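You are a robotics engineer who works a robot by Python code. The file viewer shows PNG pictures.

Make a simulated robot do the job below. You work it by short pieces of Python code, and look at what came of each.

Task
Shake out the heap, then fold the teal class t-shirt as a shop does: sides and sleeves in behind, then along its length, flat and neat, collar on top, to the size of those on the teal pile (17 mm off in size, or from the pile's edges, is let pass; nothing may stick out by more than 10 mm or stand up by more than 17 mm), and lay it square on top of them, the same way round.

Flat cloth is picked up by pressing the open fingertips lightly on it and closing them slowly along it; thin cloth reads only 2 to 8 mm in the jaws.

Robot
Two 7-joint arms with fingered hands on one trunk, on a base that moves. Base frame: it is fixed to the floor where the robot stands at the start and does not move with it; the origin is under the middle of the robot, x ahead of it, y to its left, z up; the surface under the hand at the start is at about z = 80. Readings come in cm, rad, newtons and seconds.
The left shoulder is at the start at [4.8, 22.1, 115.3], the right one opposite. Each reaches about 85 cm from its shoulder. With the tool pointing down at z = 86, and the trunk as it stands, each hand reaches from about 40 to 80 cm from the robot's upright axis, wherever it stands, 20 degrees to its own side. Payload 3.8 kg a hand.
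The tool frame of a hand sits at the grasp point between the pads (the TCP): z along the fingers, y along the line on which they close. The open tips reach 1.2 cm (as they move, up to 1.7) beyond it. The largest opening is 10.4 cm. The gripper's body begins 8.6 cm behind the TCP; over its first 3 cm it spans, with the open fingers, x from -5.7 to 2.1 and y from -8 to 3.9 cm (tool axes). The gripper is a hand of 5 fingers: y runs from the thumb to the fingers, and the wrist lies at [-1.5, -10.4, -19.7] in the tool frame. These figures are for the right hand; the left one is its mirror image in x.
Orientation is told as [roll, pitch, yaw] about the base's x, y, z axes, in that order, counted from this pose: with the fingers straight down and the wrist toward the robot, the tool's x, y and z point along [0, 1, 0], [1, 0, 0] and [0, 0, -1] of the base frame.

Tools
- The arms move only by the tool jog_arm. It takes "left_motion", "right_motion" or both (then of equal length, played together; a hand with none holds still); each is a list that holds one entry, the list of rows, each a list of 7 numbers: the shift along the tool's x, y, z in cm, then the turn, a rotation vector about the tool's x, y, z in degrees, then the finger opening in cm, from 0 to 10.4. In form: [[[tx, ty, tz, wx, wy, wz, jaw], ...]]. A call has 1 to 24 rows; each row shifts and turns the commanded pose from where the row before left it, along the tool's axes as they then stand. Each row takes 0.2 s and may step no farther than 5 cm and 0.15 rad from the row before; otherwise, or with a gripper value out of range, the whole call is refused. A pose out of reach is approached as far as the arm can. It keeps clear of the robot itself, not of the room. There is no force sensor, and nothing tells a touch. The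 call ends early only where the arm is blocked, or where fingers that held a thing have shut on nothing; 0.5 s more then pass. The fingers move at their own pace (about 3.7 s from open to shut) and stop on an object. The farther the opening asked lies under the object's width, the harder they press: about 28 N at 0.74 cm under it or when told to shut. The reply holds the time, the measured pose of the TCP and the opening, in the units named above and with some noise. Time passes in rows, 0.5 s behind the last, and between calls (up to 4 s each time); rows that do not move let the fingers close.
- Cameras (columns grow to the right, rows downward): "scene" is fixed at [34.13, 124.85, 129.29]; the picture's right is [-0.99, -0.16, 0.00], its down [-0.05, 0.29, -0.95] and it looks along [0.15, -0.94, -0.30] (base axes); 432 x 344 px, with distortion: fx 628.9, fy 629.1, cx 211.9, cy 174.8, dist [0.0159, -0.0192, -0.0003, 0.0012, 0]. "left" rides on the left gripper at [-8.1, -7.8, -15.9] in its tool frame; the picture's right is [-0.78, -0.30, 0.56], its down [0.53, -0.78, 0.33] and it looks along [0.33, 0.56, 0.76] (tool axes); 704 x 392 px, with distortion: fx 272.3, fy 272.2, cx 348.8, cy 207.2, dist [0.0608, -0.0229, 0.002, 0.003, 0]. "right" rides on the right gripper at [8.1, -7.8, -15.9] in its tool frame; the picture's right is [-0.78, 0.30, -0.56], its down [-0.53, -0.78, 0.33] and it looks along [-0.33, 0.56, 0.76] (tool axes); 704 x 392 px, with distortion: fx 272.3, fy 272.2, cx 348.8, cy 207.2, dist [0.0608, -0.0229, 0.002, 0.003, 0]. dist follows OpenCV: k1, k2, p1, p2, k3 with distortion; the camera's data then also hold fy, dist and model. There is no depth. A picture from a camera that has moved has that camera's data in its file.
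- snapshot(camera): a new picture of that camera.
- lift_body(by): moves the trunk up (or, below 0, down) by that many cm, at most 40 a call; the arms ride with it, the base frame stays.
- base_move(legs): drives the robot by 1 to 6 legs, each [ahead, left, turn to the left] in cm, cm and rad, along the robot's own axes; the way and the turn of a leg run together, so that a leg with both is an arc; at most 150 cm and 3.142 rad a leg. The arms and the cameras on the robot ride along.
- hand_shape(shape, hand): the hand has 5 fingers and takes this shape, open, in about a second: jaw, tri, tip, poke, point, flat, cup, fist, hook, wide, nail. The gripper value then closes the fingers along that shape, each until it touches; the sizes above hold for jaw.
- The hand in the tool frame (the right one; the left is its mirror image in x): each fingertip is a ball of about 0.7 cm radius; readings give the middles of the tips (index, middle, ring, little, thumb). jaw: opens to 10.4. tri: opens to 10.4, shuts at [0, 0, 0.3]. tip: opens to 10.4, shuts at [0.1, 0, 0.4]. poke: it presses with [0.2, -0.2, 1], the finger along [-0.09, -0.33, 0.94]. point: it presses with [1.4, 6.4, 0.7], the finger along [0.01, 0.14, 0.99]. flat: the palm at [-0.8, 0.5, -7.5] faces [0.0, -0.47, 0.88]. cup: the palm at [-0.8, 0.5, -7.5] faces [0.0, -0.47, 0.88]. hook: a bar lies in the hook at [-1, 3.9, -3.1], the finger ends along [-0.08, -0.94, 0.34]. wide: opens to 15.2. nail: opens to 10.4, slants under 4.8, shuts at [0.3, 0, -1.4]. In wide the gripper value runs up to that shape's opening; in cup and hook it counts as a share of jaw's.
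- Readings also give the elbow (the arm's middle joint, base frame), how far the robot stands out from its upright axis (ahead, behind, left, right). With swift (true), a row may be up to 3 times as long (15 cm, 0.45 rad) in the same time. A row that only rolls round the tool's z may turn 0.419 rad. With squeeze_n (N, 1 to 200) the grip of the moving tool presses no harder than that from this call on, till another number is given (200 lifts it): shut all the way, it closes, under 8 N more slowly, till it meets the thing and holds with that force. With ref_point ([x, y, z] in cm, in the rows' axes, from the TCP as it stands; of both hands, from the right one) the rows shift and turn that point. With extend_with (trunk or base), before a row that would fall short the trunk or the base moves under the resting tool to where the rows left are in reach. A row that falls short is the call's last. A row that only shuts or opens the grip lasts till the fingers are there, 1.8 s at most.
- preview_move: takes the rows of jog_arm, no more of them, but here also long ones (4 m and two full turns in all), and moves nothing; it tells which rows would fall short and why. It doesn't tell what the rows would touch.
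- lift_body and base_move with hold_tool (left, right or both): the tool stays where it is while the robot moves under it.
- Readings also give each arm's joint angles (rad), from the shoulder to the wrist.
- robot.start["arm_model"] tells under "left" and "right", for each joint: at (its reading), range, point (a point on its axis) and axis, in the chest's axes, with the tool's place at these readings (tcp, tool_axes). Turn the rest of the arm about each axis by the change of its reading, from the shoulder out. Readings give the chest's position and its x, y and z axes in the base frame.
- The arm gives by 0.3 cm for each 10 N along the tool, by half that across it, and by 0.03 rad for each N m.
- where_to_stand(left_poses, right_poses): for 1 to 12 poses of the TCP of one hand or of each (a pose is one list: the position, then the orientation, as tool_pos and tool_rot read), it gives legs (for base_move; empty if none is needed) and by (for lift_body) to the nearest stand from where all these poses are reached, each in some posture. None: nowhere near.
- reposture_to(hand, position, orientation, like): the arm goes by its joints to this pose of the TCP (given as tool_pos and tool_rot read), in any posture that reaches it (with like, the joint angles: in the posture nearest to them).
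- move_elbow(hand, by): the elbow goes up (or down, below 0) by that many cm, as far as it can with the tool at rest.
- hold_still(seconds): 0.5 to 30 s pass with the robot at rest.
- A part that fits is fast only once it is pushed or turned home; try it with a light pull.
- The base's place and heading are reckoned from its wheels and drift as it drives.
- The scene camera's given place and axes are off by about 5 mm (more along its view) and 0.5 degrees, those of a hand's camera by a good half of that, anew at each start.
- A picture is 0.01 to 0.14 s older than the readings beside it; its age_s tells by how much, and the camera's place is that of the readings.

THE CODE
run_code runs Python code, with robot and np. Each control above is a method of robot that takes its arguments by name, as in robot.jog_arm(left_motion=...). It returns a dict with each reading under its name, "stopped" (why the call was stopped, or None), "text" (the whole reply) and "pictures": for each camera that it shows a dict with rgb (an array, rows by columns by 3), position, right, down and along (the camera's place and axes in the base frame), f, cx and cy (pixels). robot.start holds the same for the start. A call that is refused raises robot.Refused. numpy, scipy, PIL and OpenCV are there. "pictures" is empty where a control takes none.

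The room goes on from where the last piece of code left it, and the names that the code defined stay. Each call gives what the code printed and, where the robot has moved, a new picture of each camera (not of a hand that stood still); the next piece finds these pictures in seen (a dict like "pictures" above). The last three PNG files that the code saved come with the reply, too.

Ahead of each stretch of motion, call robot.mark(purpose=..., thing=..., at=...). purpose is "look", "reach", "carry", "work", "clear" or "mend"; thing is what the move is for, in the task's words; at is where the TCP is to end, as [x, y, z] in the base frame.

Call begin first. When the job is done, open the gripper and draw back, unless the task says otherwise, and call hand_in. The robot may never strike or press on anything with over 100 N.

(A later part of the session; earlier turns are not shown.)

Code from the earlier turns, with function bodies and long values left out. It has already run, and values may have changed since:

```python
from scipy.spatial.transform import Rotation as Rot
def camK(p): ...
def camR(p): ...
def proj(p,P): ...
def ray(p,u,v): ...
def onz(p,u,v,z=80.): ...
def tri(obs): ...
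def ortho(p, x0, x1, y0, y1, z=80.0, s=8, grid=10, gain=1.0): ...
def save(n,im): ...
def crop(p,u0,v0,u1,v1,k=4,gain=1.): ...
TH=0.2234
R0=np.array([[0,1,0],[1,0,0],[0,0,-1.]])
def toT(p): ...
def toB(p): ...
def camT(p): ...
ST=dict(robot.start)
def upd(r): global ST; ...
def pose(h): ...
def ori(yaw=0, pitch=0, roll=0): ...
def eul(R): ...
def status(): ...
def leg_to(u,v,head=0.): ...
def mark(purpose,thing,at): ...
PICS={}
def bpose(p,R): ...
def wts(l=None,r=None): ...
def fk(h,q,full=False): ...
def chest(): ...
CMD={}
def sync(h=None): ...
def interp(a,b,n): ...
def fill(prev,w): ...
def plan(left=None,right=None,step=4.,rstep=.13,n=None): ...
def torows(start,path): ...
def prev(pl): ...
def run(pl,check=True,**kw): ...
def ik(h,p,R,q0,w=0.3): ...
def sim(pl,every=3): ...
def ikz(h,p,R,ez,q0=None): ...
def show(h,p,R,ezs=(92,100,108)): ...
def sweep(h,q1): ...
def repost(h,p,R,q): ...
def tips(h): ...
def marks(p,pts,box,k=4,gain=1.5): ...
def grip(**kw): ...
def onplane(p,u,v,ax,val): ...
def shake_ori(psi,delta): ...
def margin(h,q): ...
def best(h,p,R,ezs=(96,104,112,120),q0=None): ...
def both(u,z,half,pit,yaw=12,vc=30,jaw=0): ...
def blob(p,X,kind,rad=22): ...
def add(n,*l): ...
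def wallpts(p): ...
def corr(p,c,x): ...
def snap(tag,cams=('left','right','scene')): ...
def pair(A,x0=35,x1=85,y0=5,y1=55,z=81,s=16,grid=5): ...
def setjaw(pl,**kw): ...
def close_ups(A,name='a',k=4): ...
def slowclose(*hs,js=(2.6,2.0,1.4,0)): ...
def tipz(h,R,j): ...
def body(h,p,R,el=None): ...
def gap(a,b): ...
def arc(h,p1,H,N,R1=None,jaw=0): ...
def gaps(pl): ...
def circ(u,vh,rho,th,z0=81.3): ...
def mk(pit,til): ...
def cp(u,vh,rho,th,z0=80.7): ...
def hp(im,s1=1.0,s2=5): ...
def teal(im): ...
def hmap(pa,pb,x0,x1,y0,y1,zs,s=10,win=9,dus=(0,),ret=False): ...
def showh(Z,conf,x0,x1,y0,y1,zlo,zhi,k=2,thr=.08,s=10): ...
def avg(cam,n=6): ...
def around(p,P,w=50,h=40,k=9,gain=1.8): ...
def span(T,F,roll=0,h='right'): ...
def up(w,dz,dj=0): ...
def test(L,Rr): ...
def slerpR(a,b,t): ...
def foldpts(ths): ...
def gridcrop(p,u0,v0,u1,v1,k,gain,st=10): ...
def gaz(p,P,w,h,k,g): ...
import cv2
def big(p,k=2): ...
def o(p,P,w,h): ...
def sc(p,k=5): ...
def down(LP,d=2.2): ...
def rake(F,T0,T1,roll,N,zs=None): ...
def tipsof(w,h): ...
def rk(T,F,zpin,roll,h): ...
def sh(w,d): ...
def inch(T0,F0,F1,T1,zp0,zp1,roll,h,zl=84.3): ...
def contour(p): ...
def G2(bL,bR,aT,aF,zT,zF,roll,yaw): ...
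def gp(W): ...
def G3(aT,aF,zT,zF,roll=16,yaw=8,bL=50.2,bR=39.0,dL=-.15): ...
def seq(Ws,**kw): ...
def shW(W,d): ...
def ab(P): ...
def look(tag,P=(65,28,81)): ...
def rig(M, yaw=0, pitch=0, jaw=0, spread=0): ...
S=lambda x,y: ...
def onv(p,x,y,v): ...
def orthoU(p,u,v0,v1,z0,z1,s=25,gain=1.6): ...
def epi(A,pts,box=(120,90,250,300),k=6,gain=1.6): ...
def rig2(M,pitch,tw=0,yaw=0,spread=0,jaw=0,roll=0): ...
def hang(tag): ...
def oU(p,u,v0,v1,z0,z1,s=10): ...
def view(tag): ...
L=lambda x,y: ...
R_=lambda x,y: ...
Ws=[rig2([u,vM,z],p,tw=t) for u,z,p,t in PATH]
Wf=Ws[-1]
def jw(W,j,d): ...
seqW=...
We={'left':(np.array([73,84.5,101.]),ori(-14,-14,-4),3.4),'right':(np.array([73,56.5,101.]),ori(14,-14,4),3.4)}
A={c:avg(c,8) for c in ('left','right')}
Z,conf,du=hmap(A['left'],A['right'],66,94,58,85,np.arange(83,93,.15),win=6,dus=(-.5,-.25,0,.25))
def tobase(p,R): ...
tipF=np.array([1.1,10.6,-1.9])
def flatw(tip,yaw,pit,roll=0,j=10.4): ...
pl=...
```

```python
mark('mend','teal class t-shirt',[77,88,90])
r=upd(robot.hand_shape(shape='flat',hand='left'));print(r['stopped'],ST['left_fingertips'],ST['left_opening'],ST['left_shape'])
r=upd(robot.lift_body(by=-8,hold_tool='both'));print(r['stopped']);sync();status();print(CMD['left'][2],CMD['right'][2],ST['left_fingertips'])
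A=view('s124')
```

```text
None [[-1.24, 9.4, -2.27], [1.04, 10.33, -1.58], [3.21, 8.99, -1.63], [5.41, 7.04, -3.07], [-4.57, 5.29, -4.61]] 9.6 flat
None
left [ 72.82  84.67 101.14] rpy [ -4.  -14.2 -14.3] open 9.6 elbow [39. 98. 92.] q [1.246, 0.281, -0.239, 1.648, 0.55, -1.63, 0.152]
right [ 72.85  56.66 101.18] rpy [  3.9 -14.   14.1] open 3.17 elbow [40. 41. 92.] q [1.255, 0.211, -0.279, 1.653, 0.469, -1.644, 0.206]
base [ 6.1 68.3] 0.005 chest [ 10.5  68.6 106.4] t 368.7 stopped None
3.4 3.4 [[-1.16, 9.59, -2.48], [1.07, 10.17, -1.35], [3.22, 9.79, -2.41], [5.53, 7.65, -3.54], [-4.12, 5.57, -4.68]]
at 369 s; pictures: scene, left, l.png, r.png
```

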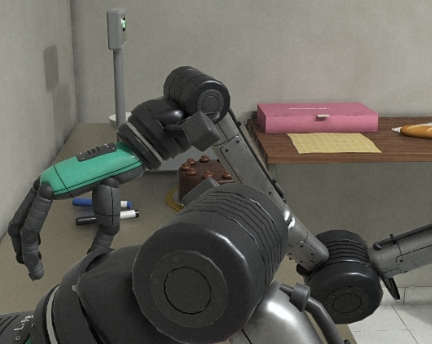

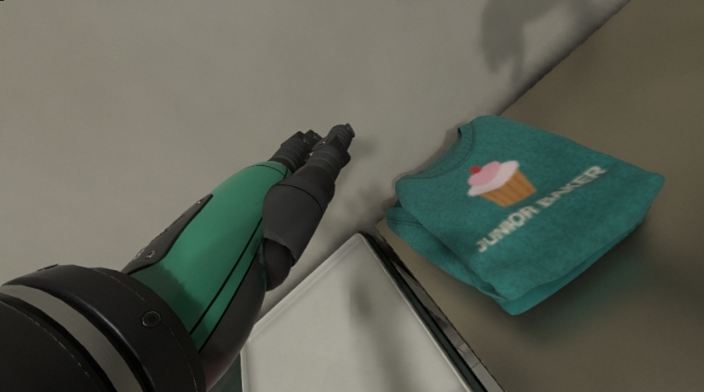

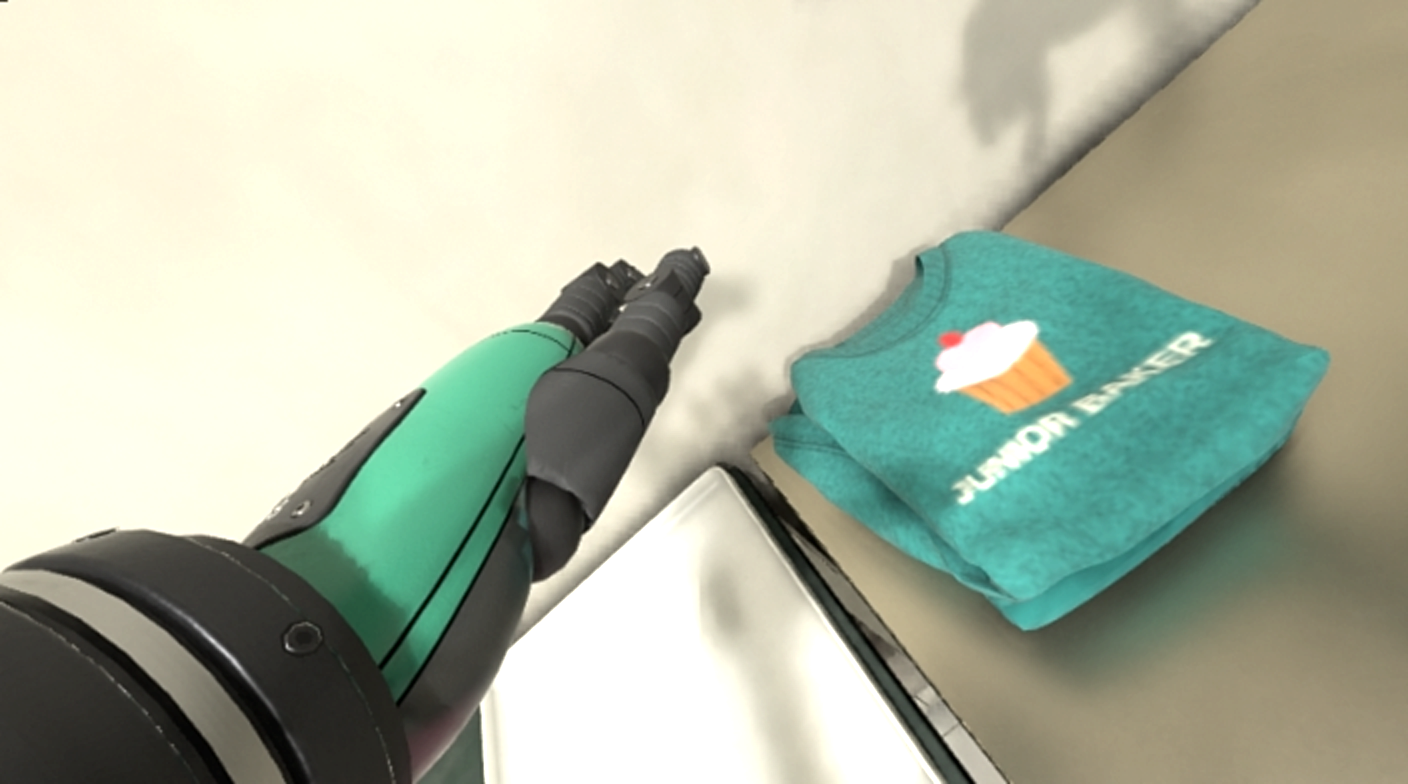

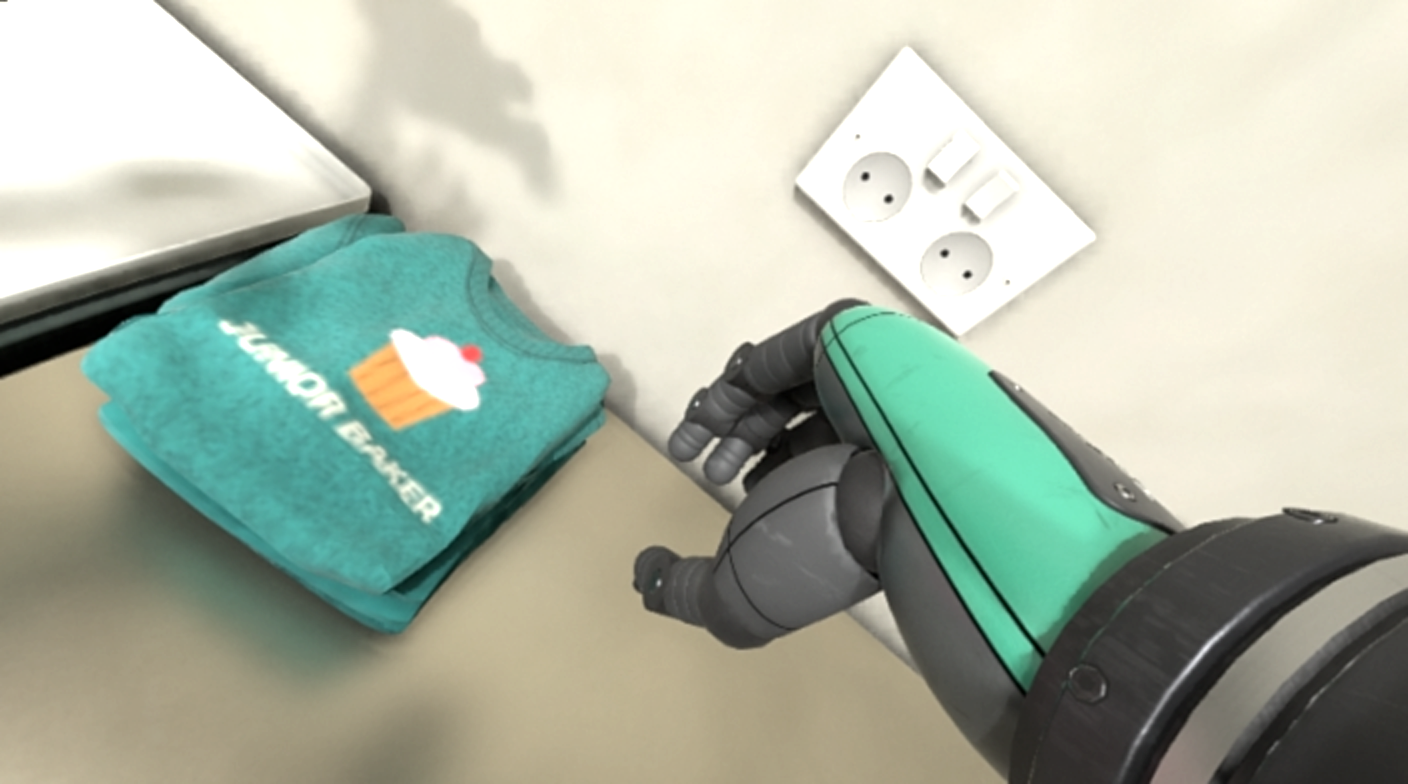

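```python
FT=np.array([[-1.2,9.6,-2.45],[1.07,10.2,-1.45],[3.2,9.6,-2.2],[5.5,7.6,-3.5],[-4.2,5.5,-4.65]]);tipF=FT[1]
def ftips(w): return (w[0]+FT@w[1].T).round(1)
CMD['left']=(CMD['left'][0],CMD['left'][1],10.4)
w0=flatw((83.5,86,91.5),-66,-16)
for w in [w0,flatw((84.6,81,88.3),-66,-14),flatw((85.5,75,87),-66,-18)]: print(ftips(w))
pl=plan(left=[w0,flatw((84.6,81,88.3),-66,-14),flatw((85.5,75,87),-66,-18)],step=3,rstep=.12);sim(pl,2);prev(pl)
```

```text
[[81.1 85.9 92.3]
 [83.5 86.  91.5]
 [85.1 87.6 92.1]
 [86.3 90.6 92.8]
 [76.5 88.8 93.3]]
[[82.2 80.8 89.1]
 [84.6 81.  88.3]
 [86.2 82.6 88.9]
 [87.4 85.6 89.7]
 [77.6 83.7 90.3]]
[[83.1 74.9 87.8]
 [85.5 75.  87. ]
 [87.1 76.6 87.5]
 [88.3 79.6 88.1]
 [78.5 77.8 88.6]]
left 1 [74. 87. 98.] e0.00 [ 1.2   0.32 -0.16  1.53  0.75 -1.53 -0.15] elb [ 38. 100.  91.] wr [ 62.  96. 114.]
left 3 [76. 89. 94.] e0.00 [ 1.21  0.34 -0.11  1.32  0.93 -1.49 -0.49] elb [ 38. 100.  92.] wr [ 65. 101. 110.]
left 5 [77. 92. 91.] e0.00 [ 1.3   0.34 -0.09  1.    1.06 -1.51 -0.87] elb [ 39. 100.  94.] wr [ 69. 105. 107.]
left 7 [79. 94. 87.] e0.09 [ 1.68  0.3  -0.13  0.2   1.09 -1.5  -1.44] elb [ 42.  99. 104.] wr [ 74. 109. 103.]
left 9 [80. 89. 84.] e0.10 [ 1.65  0.22 -0.16  0.19  1.07 -1.4  -1.41] elb [ 43.  97. 103.] wr [ 75. 103. 101.]
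left 11 [80. 85. 83.] e0.03 [ 1.62  0.16 -0.15  0.19  1.09 -1.33 -1.41] elb [ 43.  95. 102.] wr [ 75. 100.  99.]
left 12 [81. 83. 82.] e0.08 [ 1.61  0.13 -0.14  0.19  1.11 -1.3  -1.41] elb [ 43.  94. 102.] wr [76. 98. 98.]
preview 13 rows: ok
at 369 s; pictures: scene
```

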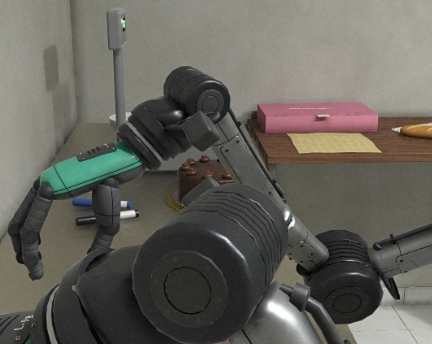

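```python
YW=-58
w0=flatw((83.0,85.5,91),YW,-19,11)
for w in [w0,flatw((85.3,80.5,89.5),YW,-19,11),flatw((85.5,74.6,87.1),YW,-19,11)]: print(ftips(w))
pl=plan(left=[w0,flatw((85.3,80.5,89.5),YW,-19,11),flatw((85.5,74.6,87.1),YW,-19,11)],step=3,rstep=.12);sim(pl,3)
pl=plan(left=[w0],step=2.5,rstep=.11)
mark('mend','teal class t-shirt',list(w0[0]))
r=run(pl)
print(tips('left').round(1))
A=view('s125')
```

```text
[[80.6 84.9 91.3]
 [83.  85.5 91. ]
 [84.2 87.3 91.9]
 [84.6 90.5 92.9]
 [75.4 86.8 91.5]]
[[82.9 79.9 89.8]
 [85.3 80.5 89.5]
 [86.5 82.3 90.4]
 [86.9 85.5 91.4]
 [77.7 81.8 90. ]]
[[83.1 74.  87.4]
 [85.5 74.6 87.1]
 [86.7 76.4 88. ]
 [87.1 79.6 89. ]
 [77.9 75.9 87.6]]
left 2 [75. 88. 95.] e0.00 [ 1.11  0.36 -0.15  1.55  0.79 -1.42 -0.3 ] elb [ 37. 101.  89.] wr [ 62.  97. 110.]
left 5 [77. 92. 88.] e0.00 [ 1.08  0.39 -0.1   1.3   1.04 -1.34 -0.84] elb [ 36. 102.  89.] wr [ 66. 104. 104.]
left 8 [80. 88. 85.] e0.00 [ 1.15  0.29 -0.15  1.08  1.05 -1.26 -1.04] elb [38. 99. 90.] wr [ 69. 100. 100.]
left 11 [80. 82. 82.] e0.00 [ 1.11  0.21 -0.21  1.1   0.98 -1.17 -0.98] elb [38. 96. 89.] wr [69. 95. 97.]
preview 8 rows: ok
left err [ 0.04 -0.04 -0.15] 0.2 tips [[-1.16, 9.59, -2.48], [1.16, 10.25, -1.49], [3.22, 9.79, -2.41], [5.53, 7.65, -3.54], [-4.12, 5.57, -4.68]]
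left [77.55 92.78 85.99] rpy [ 11.  -19.2 -57.9] open 9.6 elbow [ 36. 102.  90.] q [1.1, 0.407, -0.112, 1.18, 1.134, -1.325, -1.033]
right [ 72.91  56.7  101.02] rpy [  3.9 -14.   14.1] open 3.17 elbow [40. 41. 92.] q [1.251, 0.211, -0.279, 1.655, 0.469, -1.644, 0.206]
base [ 6.1 68.3] 0.005 chest [ 10.5  68.6 106.4] t 370.8 stopped None
[[80.6 84.9 91.2]
 [83.1 85.5 91. ]
 [84.2 87.2 92. ]
 [84.6 90.5 92.8]
 [75.5 86.8 91.4]]
at 371 s; pictures: scene, left, l.png, r.png
```

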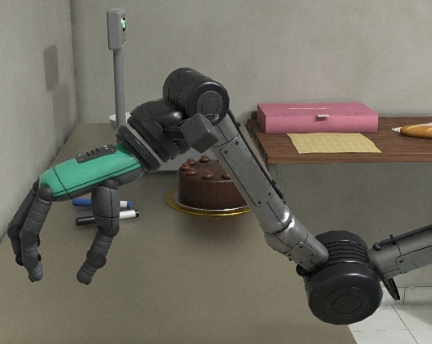

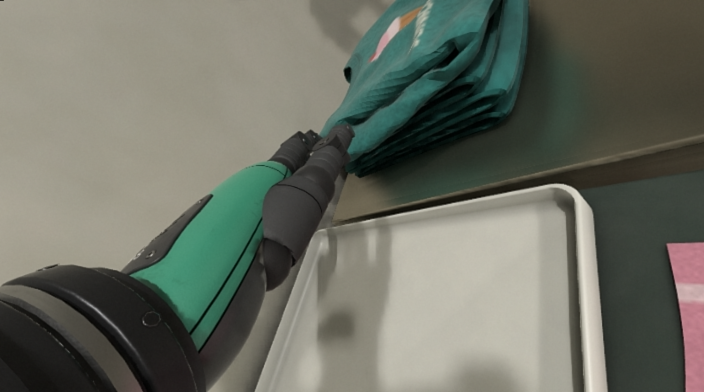

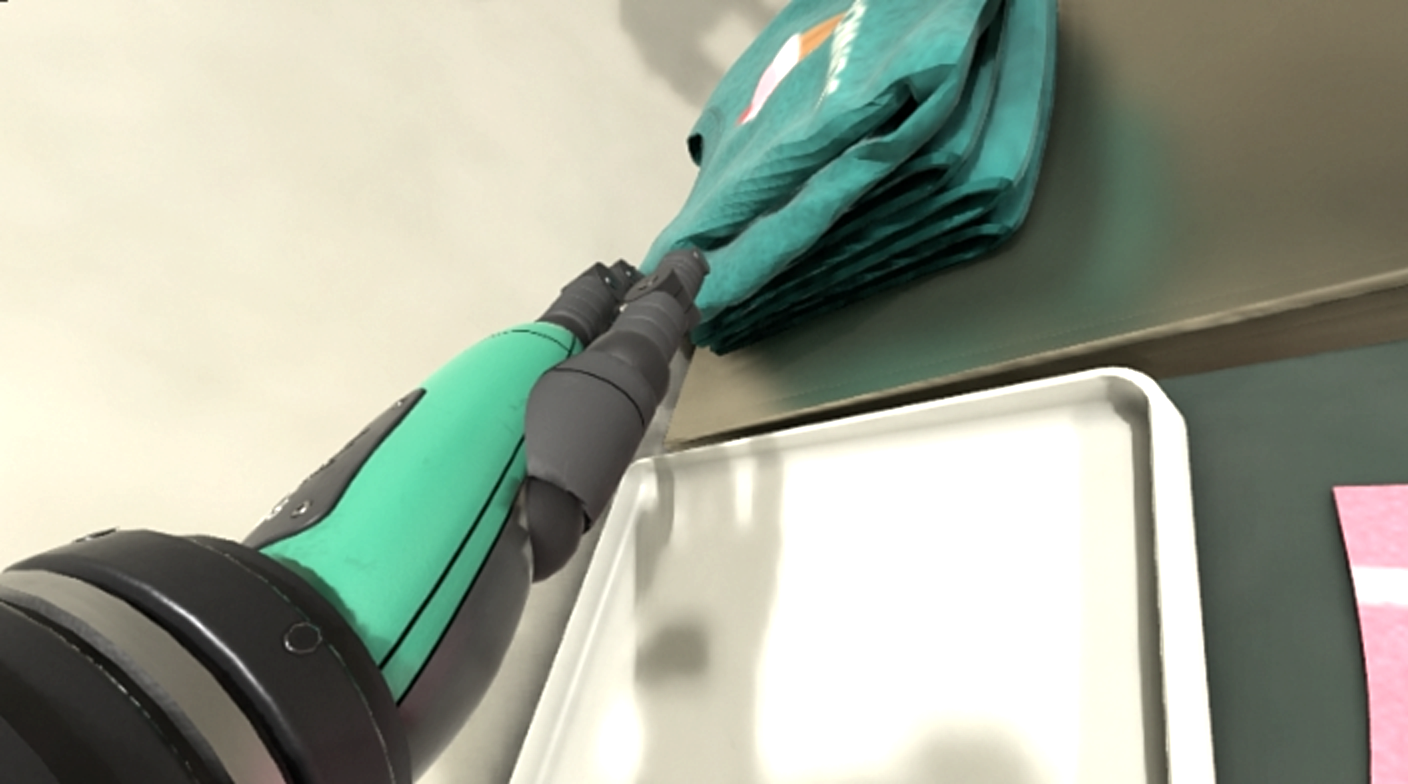

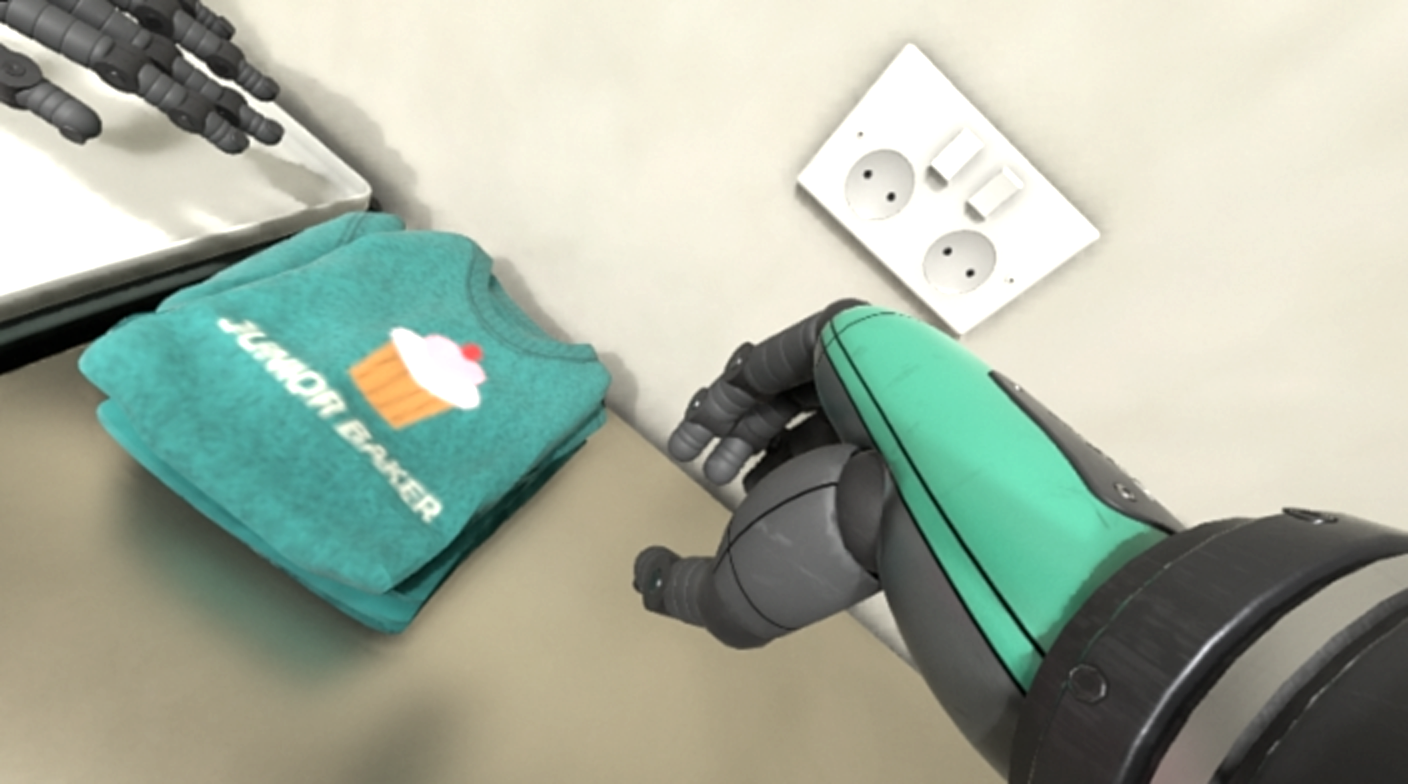

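```python
status()
A=view('t0')
```

```text
left [77.55 92.78 85.99] rpy [ 11.  -19.2 -57.9] open 9.6 elbow [ 36. 102.  90.] q [1.1, 0.407, -0.112, 1.18, 1.134, -1.325, -1.033]
right [ 72.91  56.7  101.02] rpy [  3.9 -14.   14.1] open 3.17 elbow [40. 41. 92.] q [1.251, 0.211, -0.279, 1.655, 0.469, -1.644, 0.206]
base [ 6.1 68.3] 0.005 chest [ 10.5  68.6 106.4] t 370.8 stopped None
at 371 s; pictures: l.png, r.png
```

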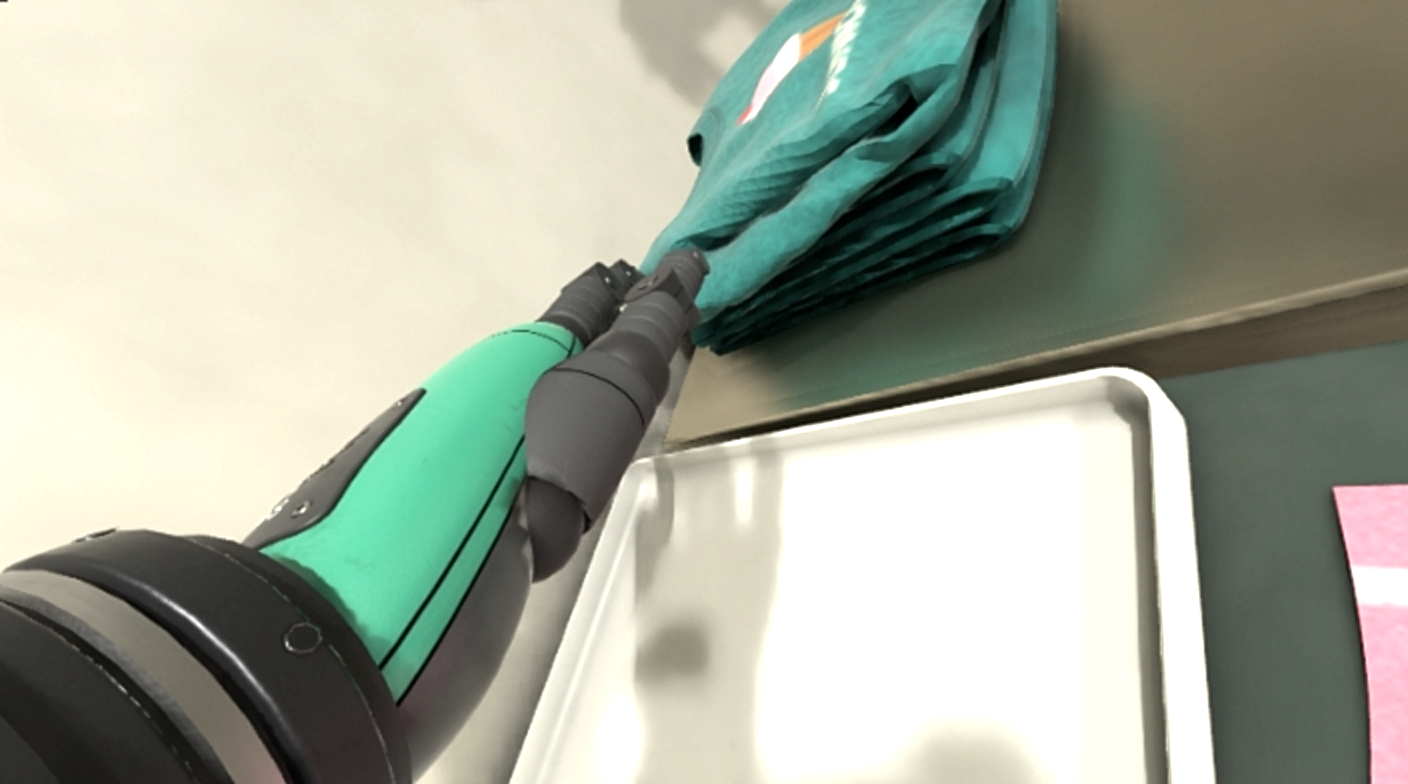

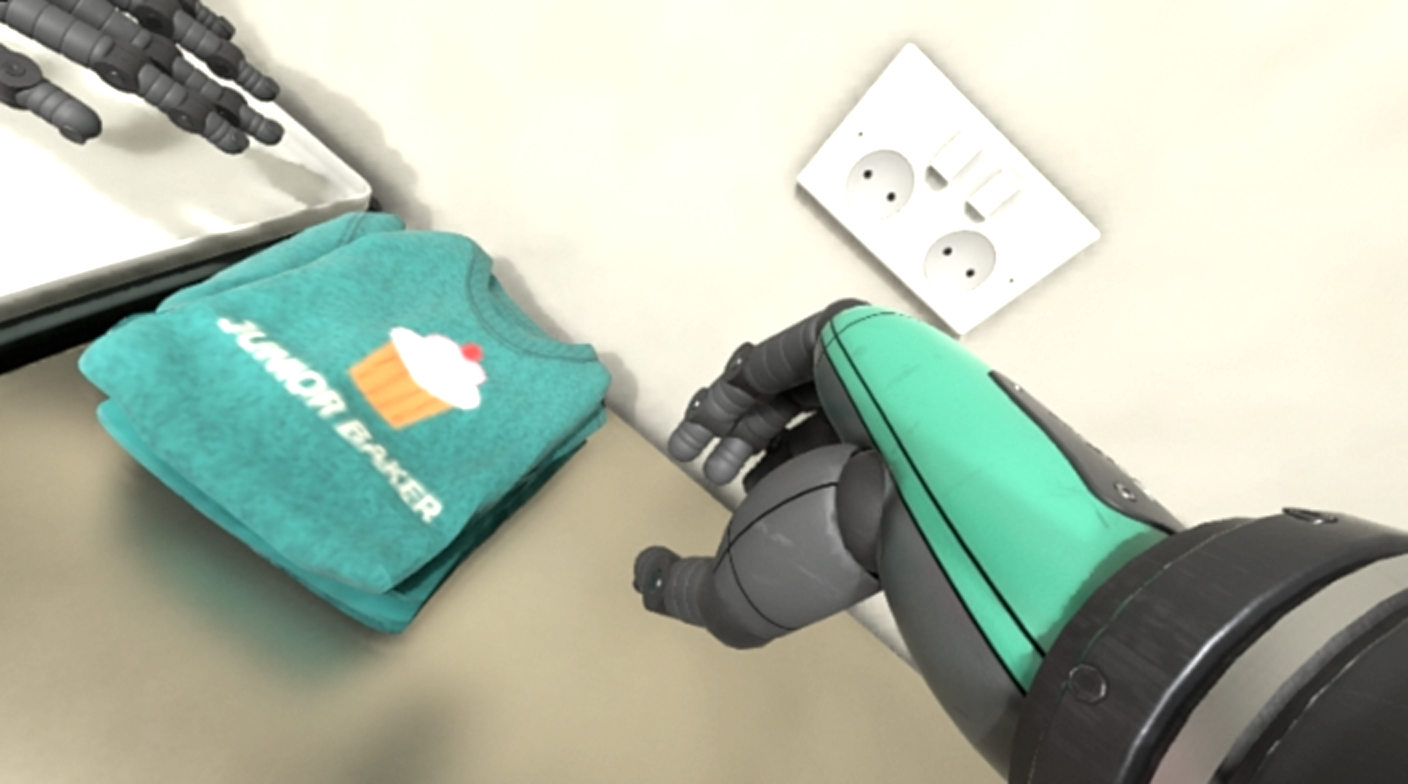

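```python
A=PICS['t0']
def cr(p,x0,x1,y0,y1,k,g=1.6):
    im=cv2.resize(np.asarray(p['rgb'],np.float32)[y0:y1,x0:x1],None,fx=k,fy=k,interpolation=cv2.INTER_CUBIC)
    return np.clip(im*g,0,255).astype(np.uint8)
save('a',cr(A['left'],300,540,0,190,5,2.0)); save('b',cr(A['right'],20,320,90,330,4,1.4))
for t in [(85.3,80.5,89.5),(85.3,80.5,87.2),(85.5,74.6,87.1)]:
    w=flatw(t,YW,-19,11); print(t,w[0].round(1),ftips(w).tolist())
```

```text
(85.3, 80.5, 89.5) [79.8 87.8 84.6] [[82.9, 79.9, 89.8], [85.3, 80.5, 89.5], [86.5, 82.3, 90.4], [86.9, 85.5, 91.4], [77.7, 81.8, 90.0]]
(85.3, 80.5, 87.2) [79.8 87.8 82.3] [[82.9, 79.9, 87.5], [85.3, 80.5, 87.2], [86.5, 82.3, 88.1], [86.9, 85.5, 89.1], [77.7, 81.8, 87.7]]
(85.5, 74.6, 87.1) [80.  81.9 82.2] [[83.1, 74.0, 87.4], [85.5, 74.6, 87.1], [86.7, 76.4, 88.0], [87.1, 79.6, 89.0], [77.9, 75.9, 87.6]]
at 371 s; pictures: a.png, b.png
```

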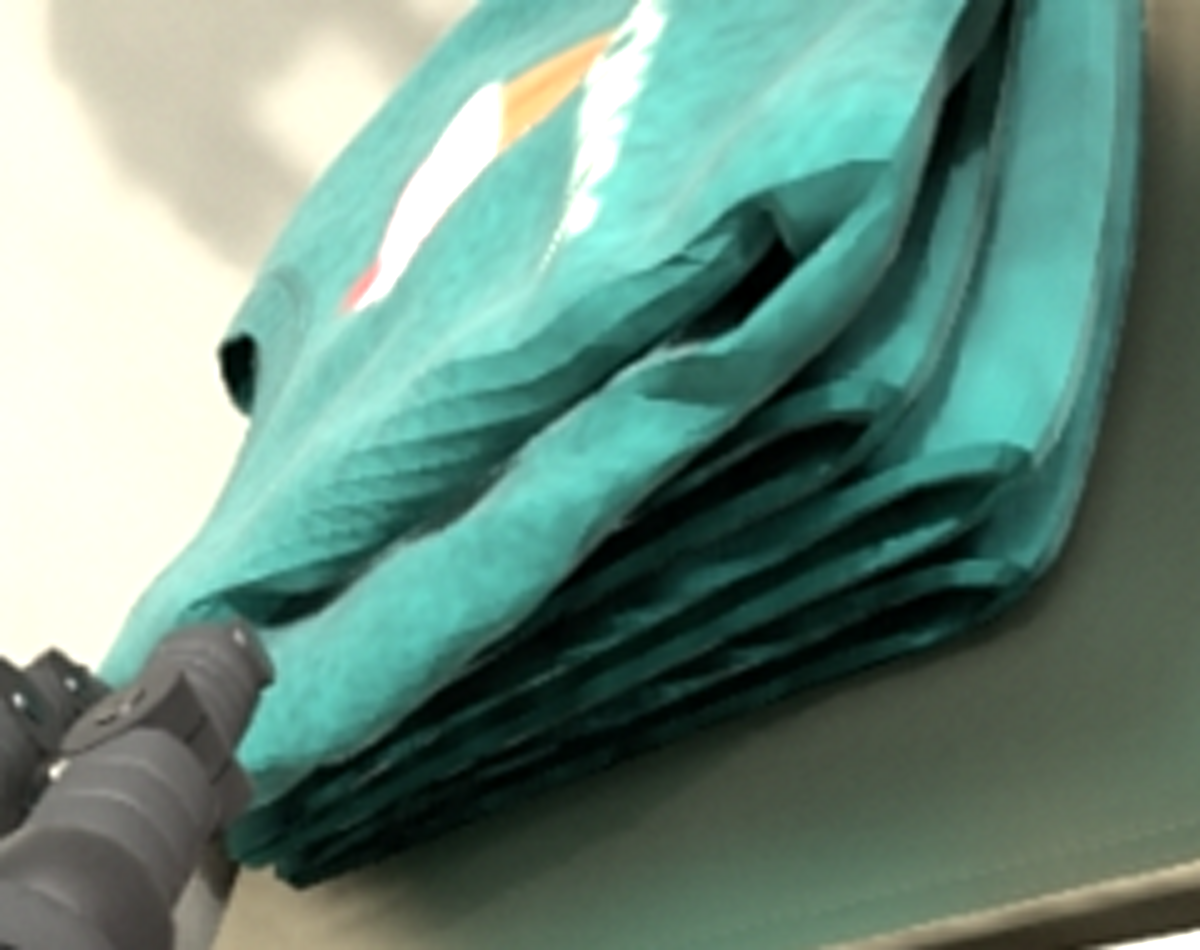

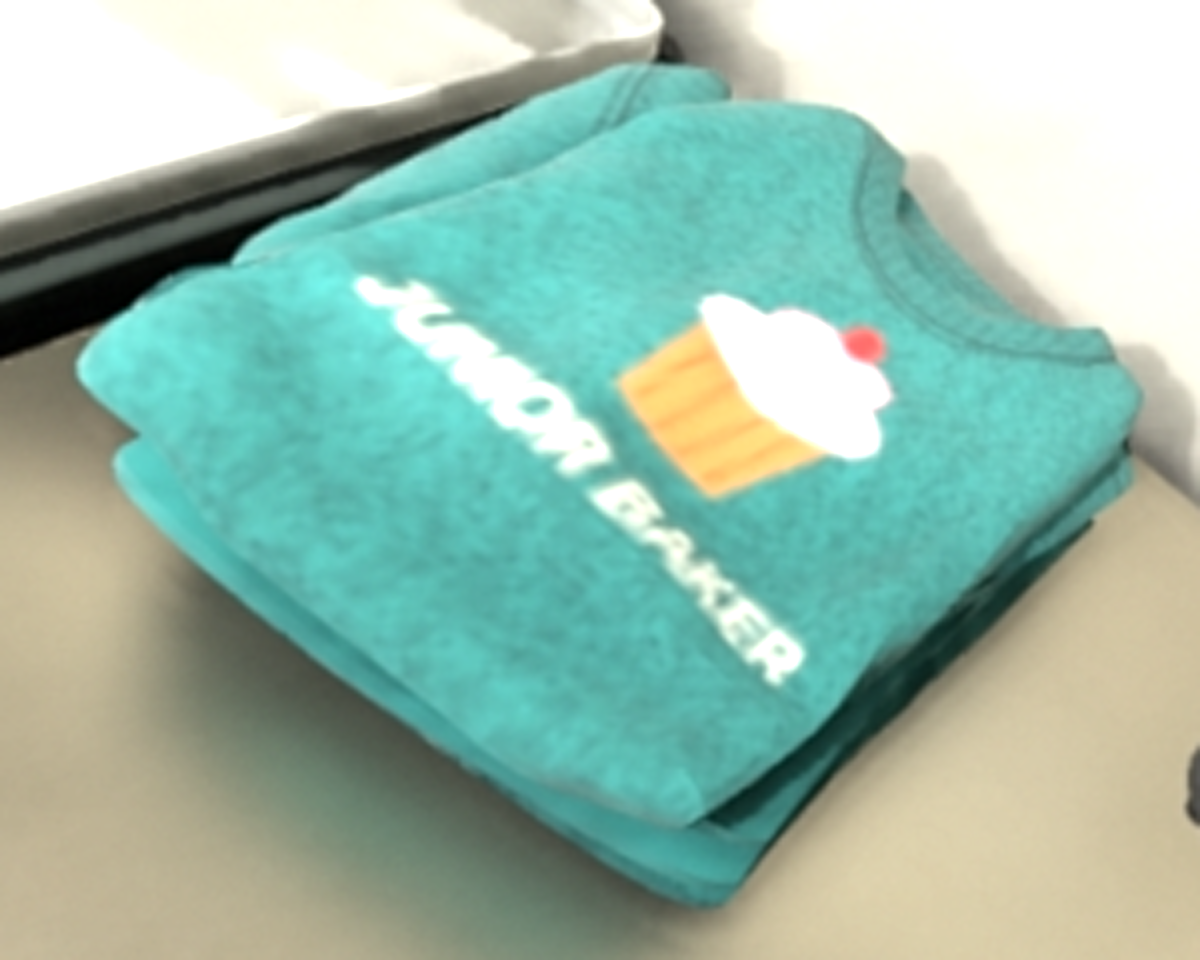

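```python
W1=flatw((85.3,80.9,89.6),YW,-19,11);W2=flatw((85.3,80.5,87.2),YW,-19,11);W3=flatw((85.35,78.8,87.1),YW,-19,11)
mark('mend','teal class t-shirt',W3[0])
r=run(plan(left=[W1,W2,W3],step=[2.0,0.8,0.5]))
A=view('t1')
save('a',cr(A['left'],300,560,0,210,5,2.0)); save('b',cr(A['right'],20,320,70,330,4,1.4))
```

```text
preview 11 rows: ok
left err [-0.   -0.1  -0.15] 0.4 tips [[-1.11, 9.64, -2.42], [1.03, 10.95, -2.29], [3.22, 9.79, -2.41], [5.53, 7.65, -3.54], [-4.12, 5.57, -4.68]]
left [79.86 86.01 82.09] rpy [ 10.7 -19.1 -57.7] open 9.6 elbow [37. 98. 89.] q [1.114, 0.281, -0.194, 1.082, 1.058, -1.19, -1.031]
right [ 72.9   56.68 101.01] rpy [  3.9 -14.   14.1] open 3.17 elbow [40. 41. 92.] q [1.251, 0.211, -0.279, 1.653, 0.469, -1.644, 0.206]
base [ 6.1 68.3] 0.005 chest [ 10.5  68.6 106.4] t 373.5 stopped None
at 374 s; pictures: scene, left, r.png, a.png, b.png
```

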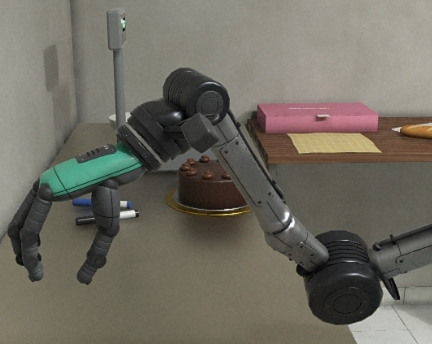

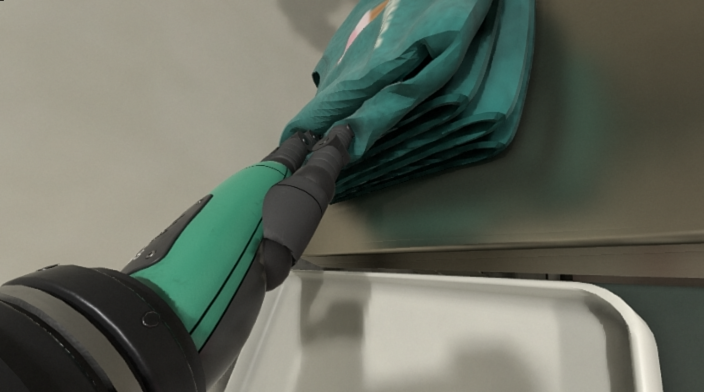

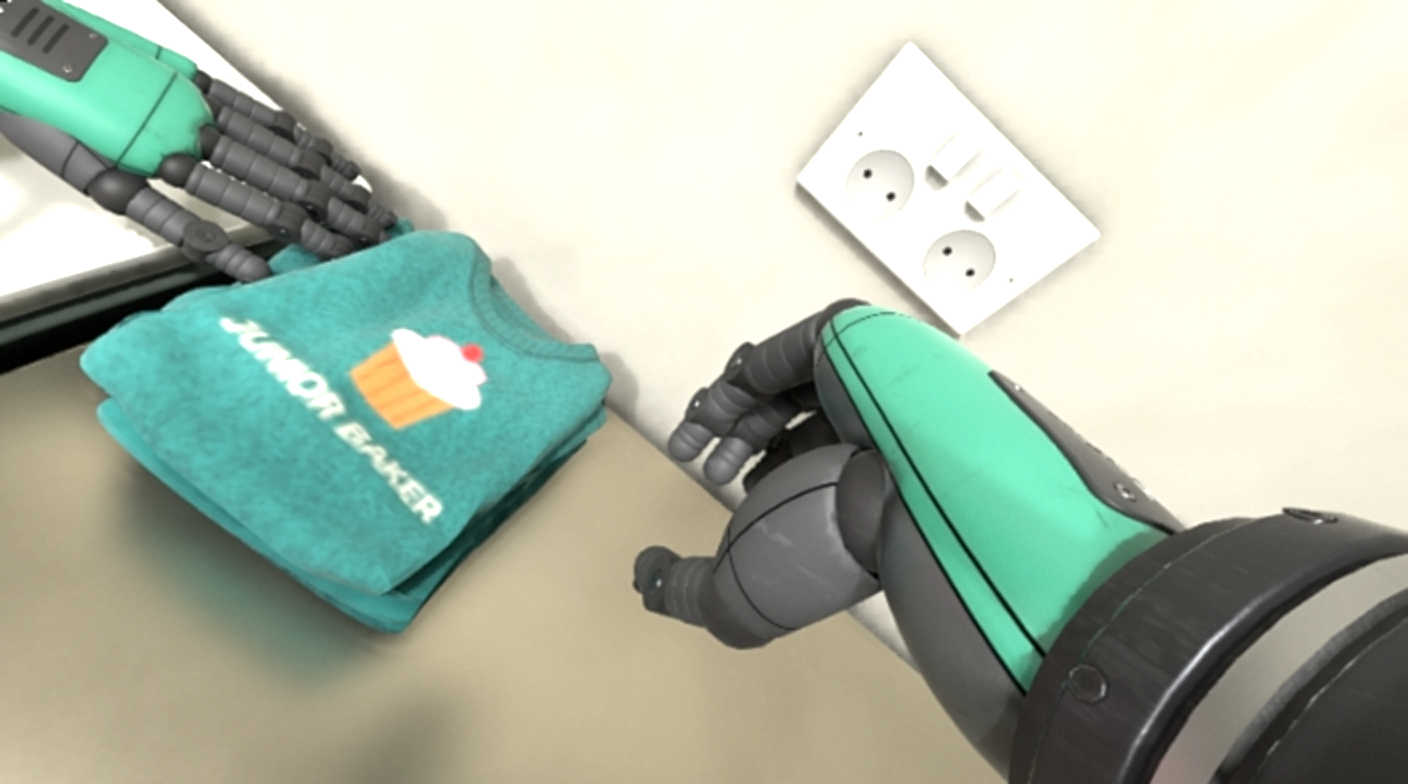

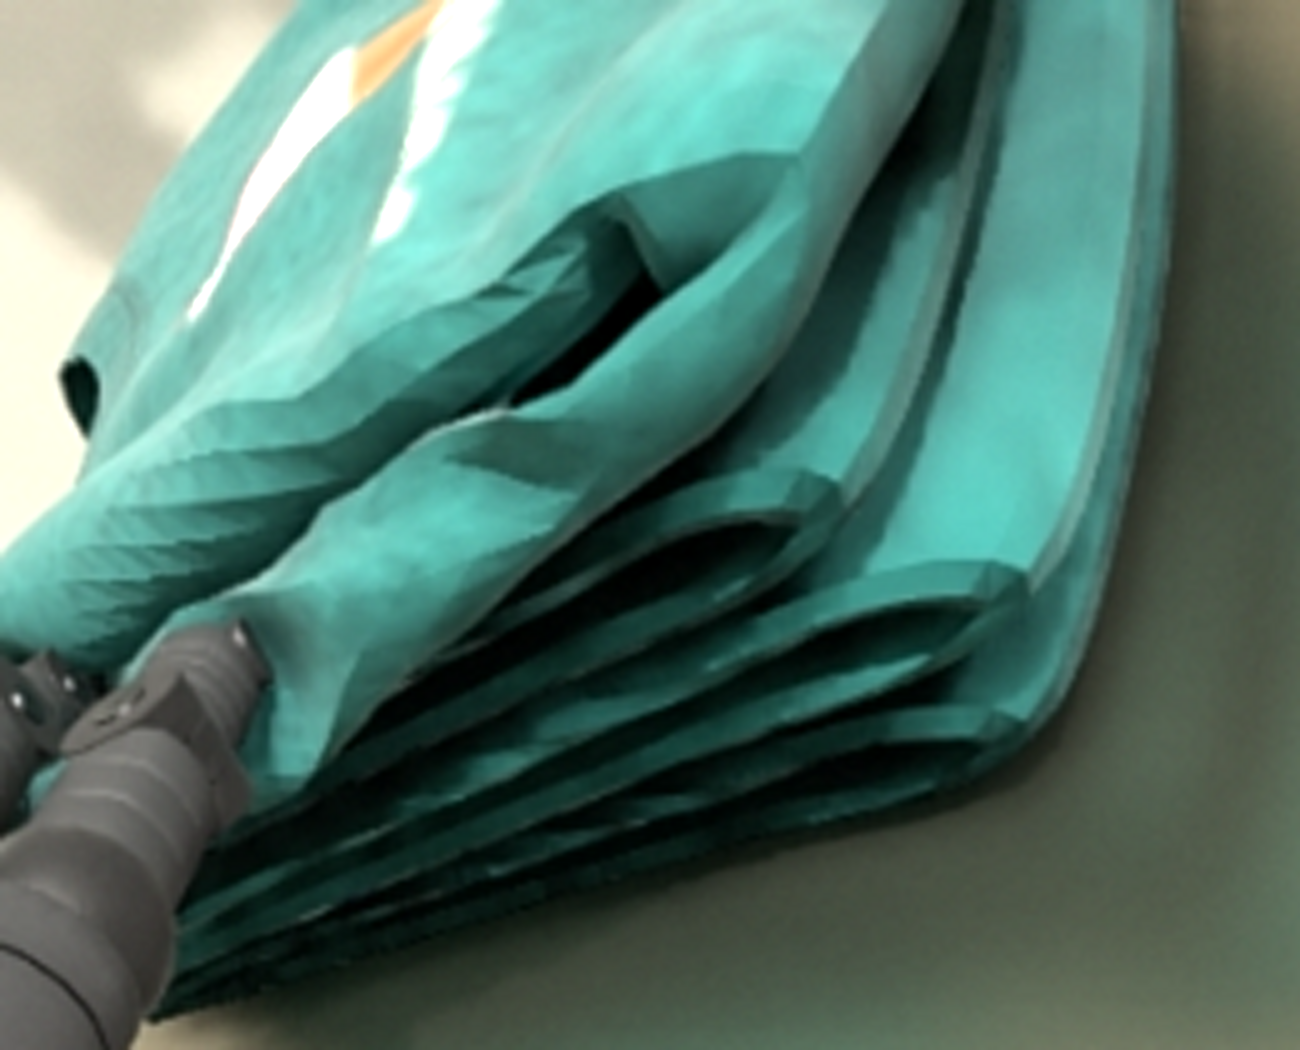

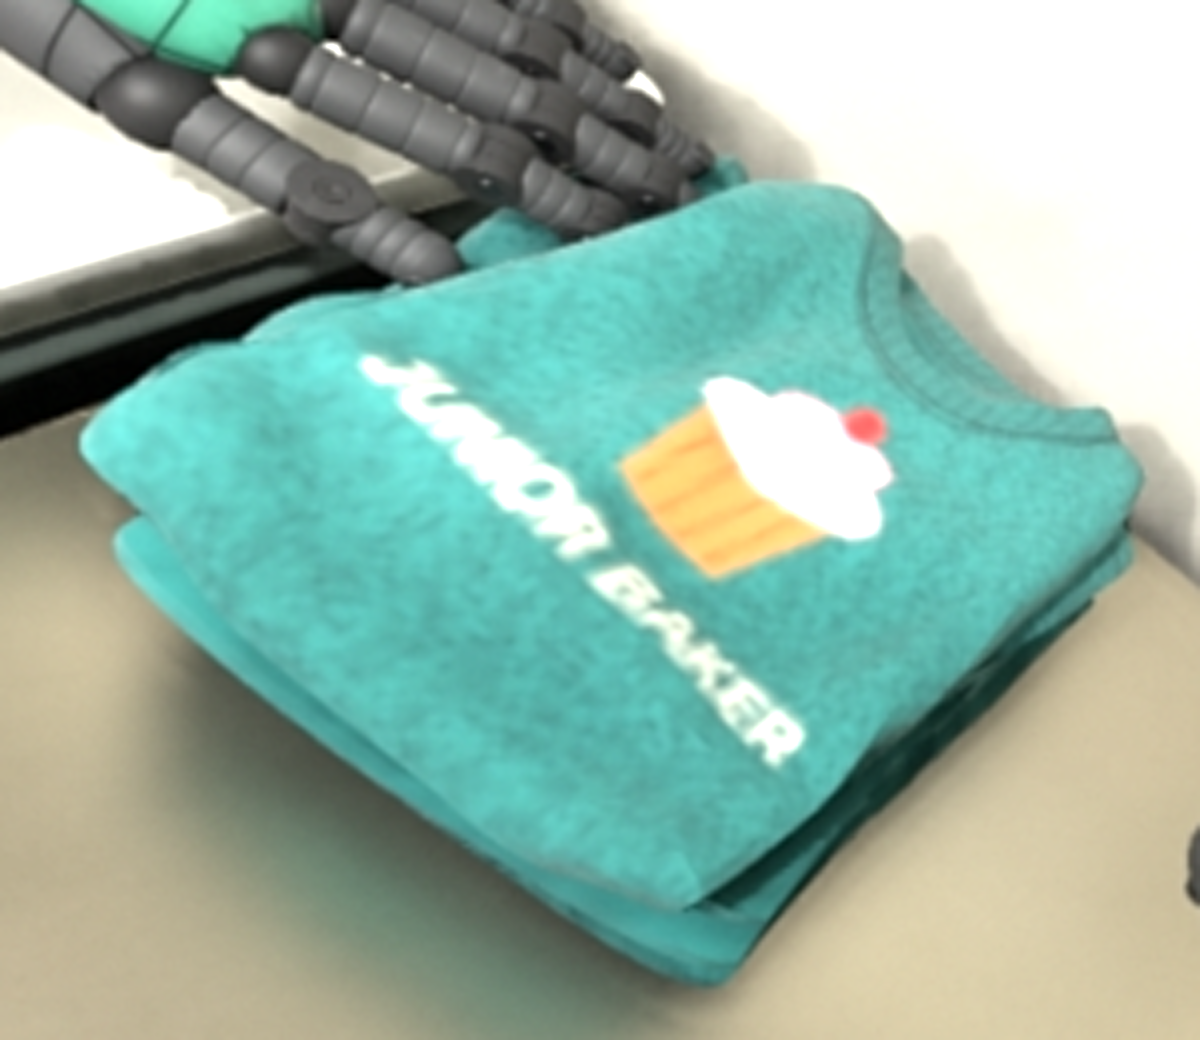

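```python
W4=flatw((85.4,76.5,87.1),YW,-19,11)
mark('mend','teal class t-shirt',W4[0])
r=run(plan(left=[W4],step=0.5))
A=view('t2')
save('a',cr(A['left'],300,560,0,230,5,2.0)); save('b',cr(A['right'],20,320,70,330,4,1.4))
```

```text
preview 5 rows: ok
left err [-0.06 -0.04 -0.12] 0.4 tips [[-1.27, 9.62, -2.51], [1.09, 10.7, -1.88], [3.22, 9.79, -2.41], [5.53, 7.65, -3.54], [-4.12, 5.57, -4.68]]
left [79.86 83.78 82.12] rpy [ 10.7 -19.2 -57.7] open 0.0 elbow [37. 98. 89.] q [1.11, 0.253, -0.216, 1.101, 1.028, -1.169, -0.993]
right [ 72.89  56.69 101.02] rpy [  3.9 -14.   14.1] open 3.17 elbow [40. 41. 92.] q [1.251, 0.211, -0.279, 1.653, 0.469, -1.644, 0.206]
base [ 6.1 68.3] 0.005 chest [ 10.5  68.6 106.4] t 375.1 stopped None
at 375 s; pictures: scene, left, r.png, a.png, b.png
```

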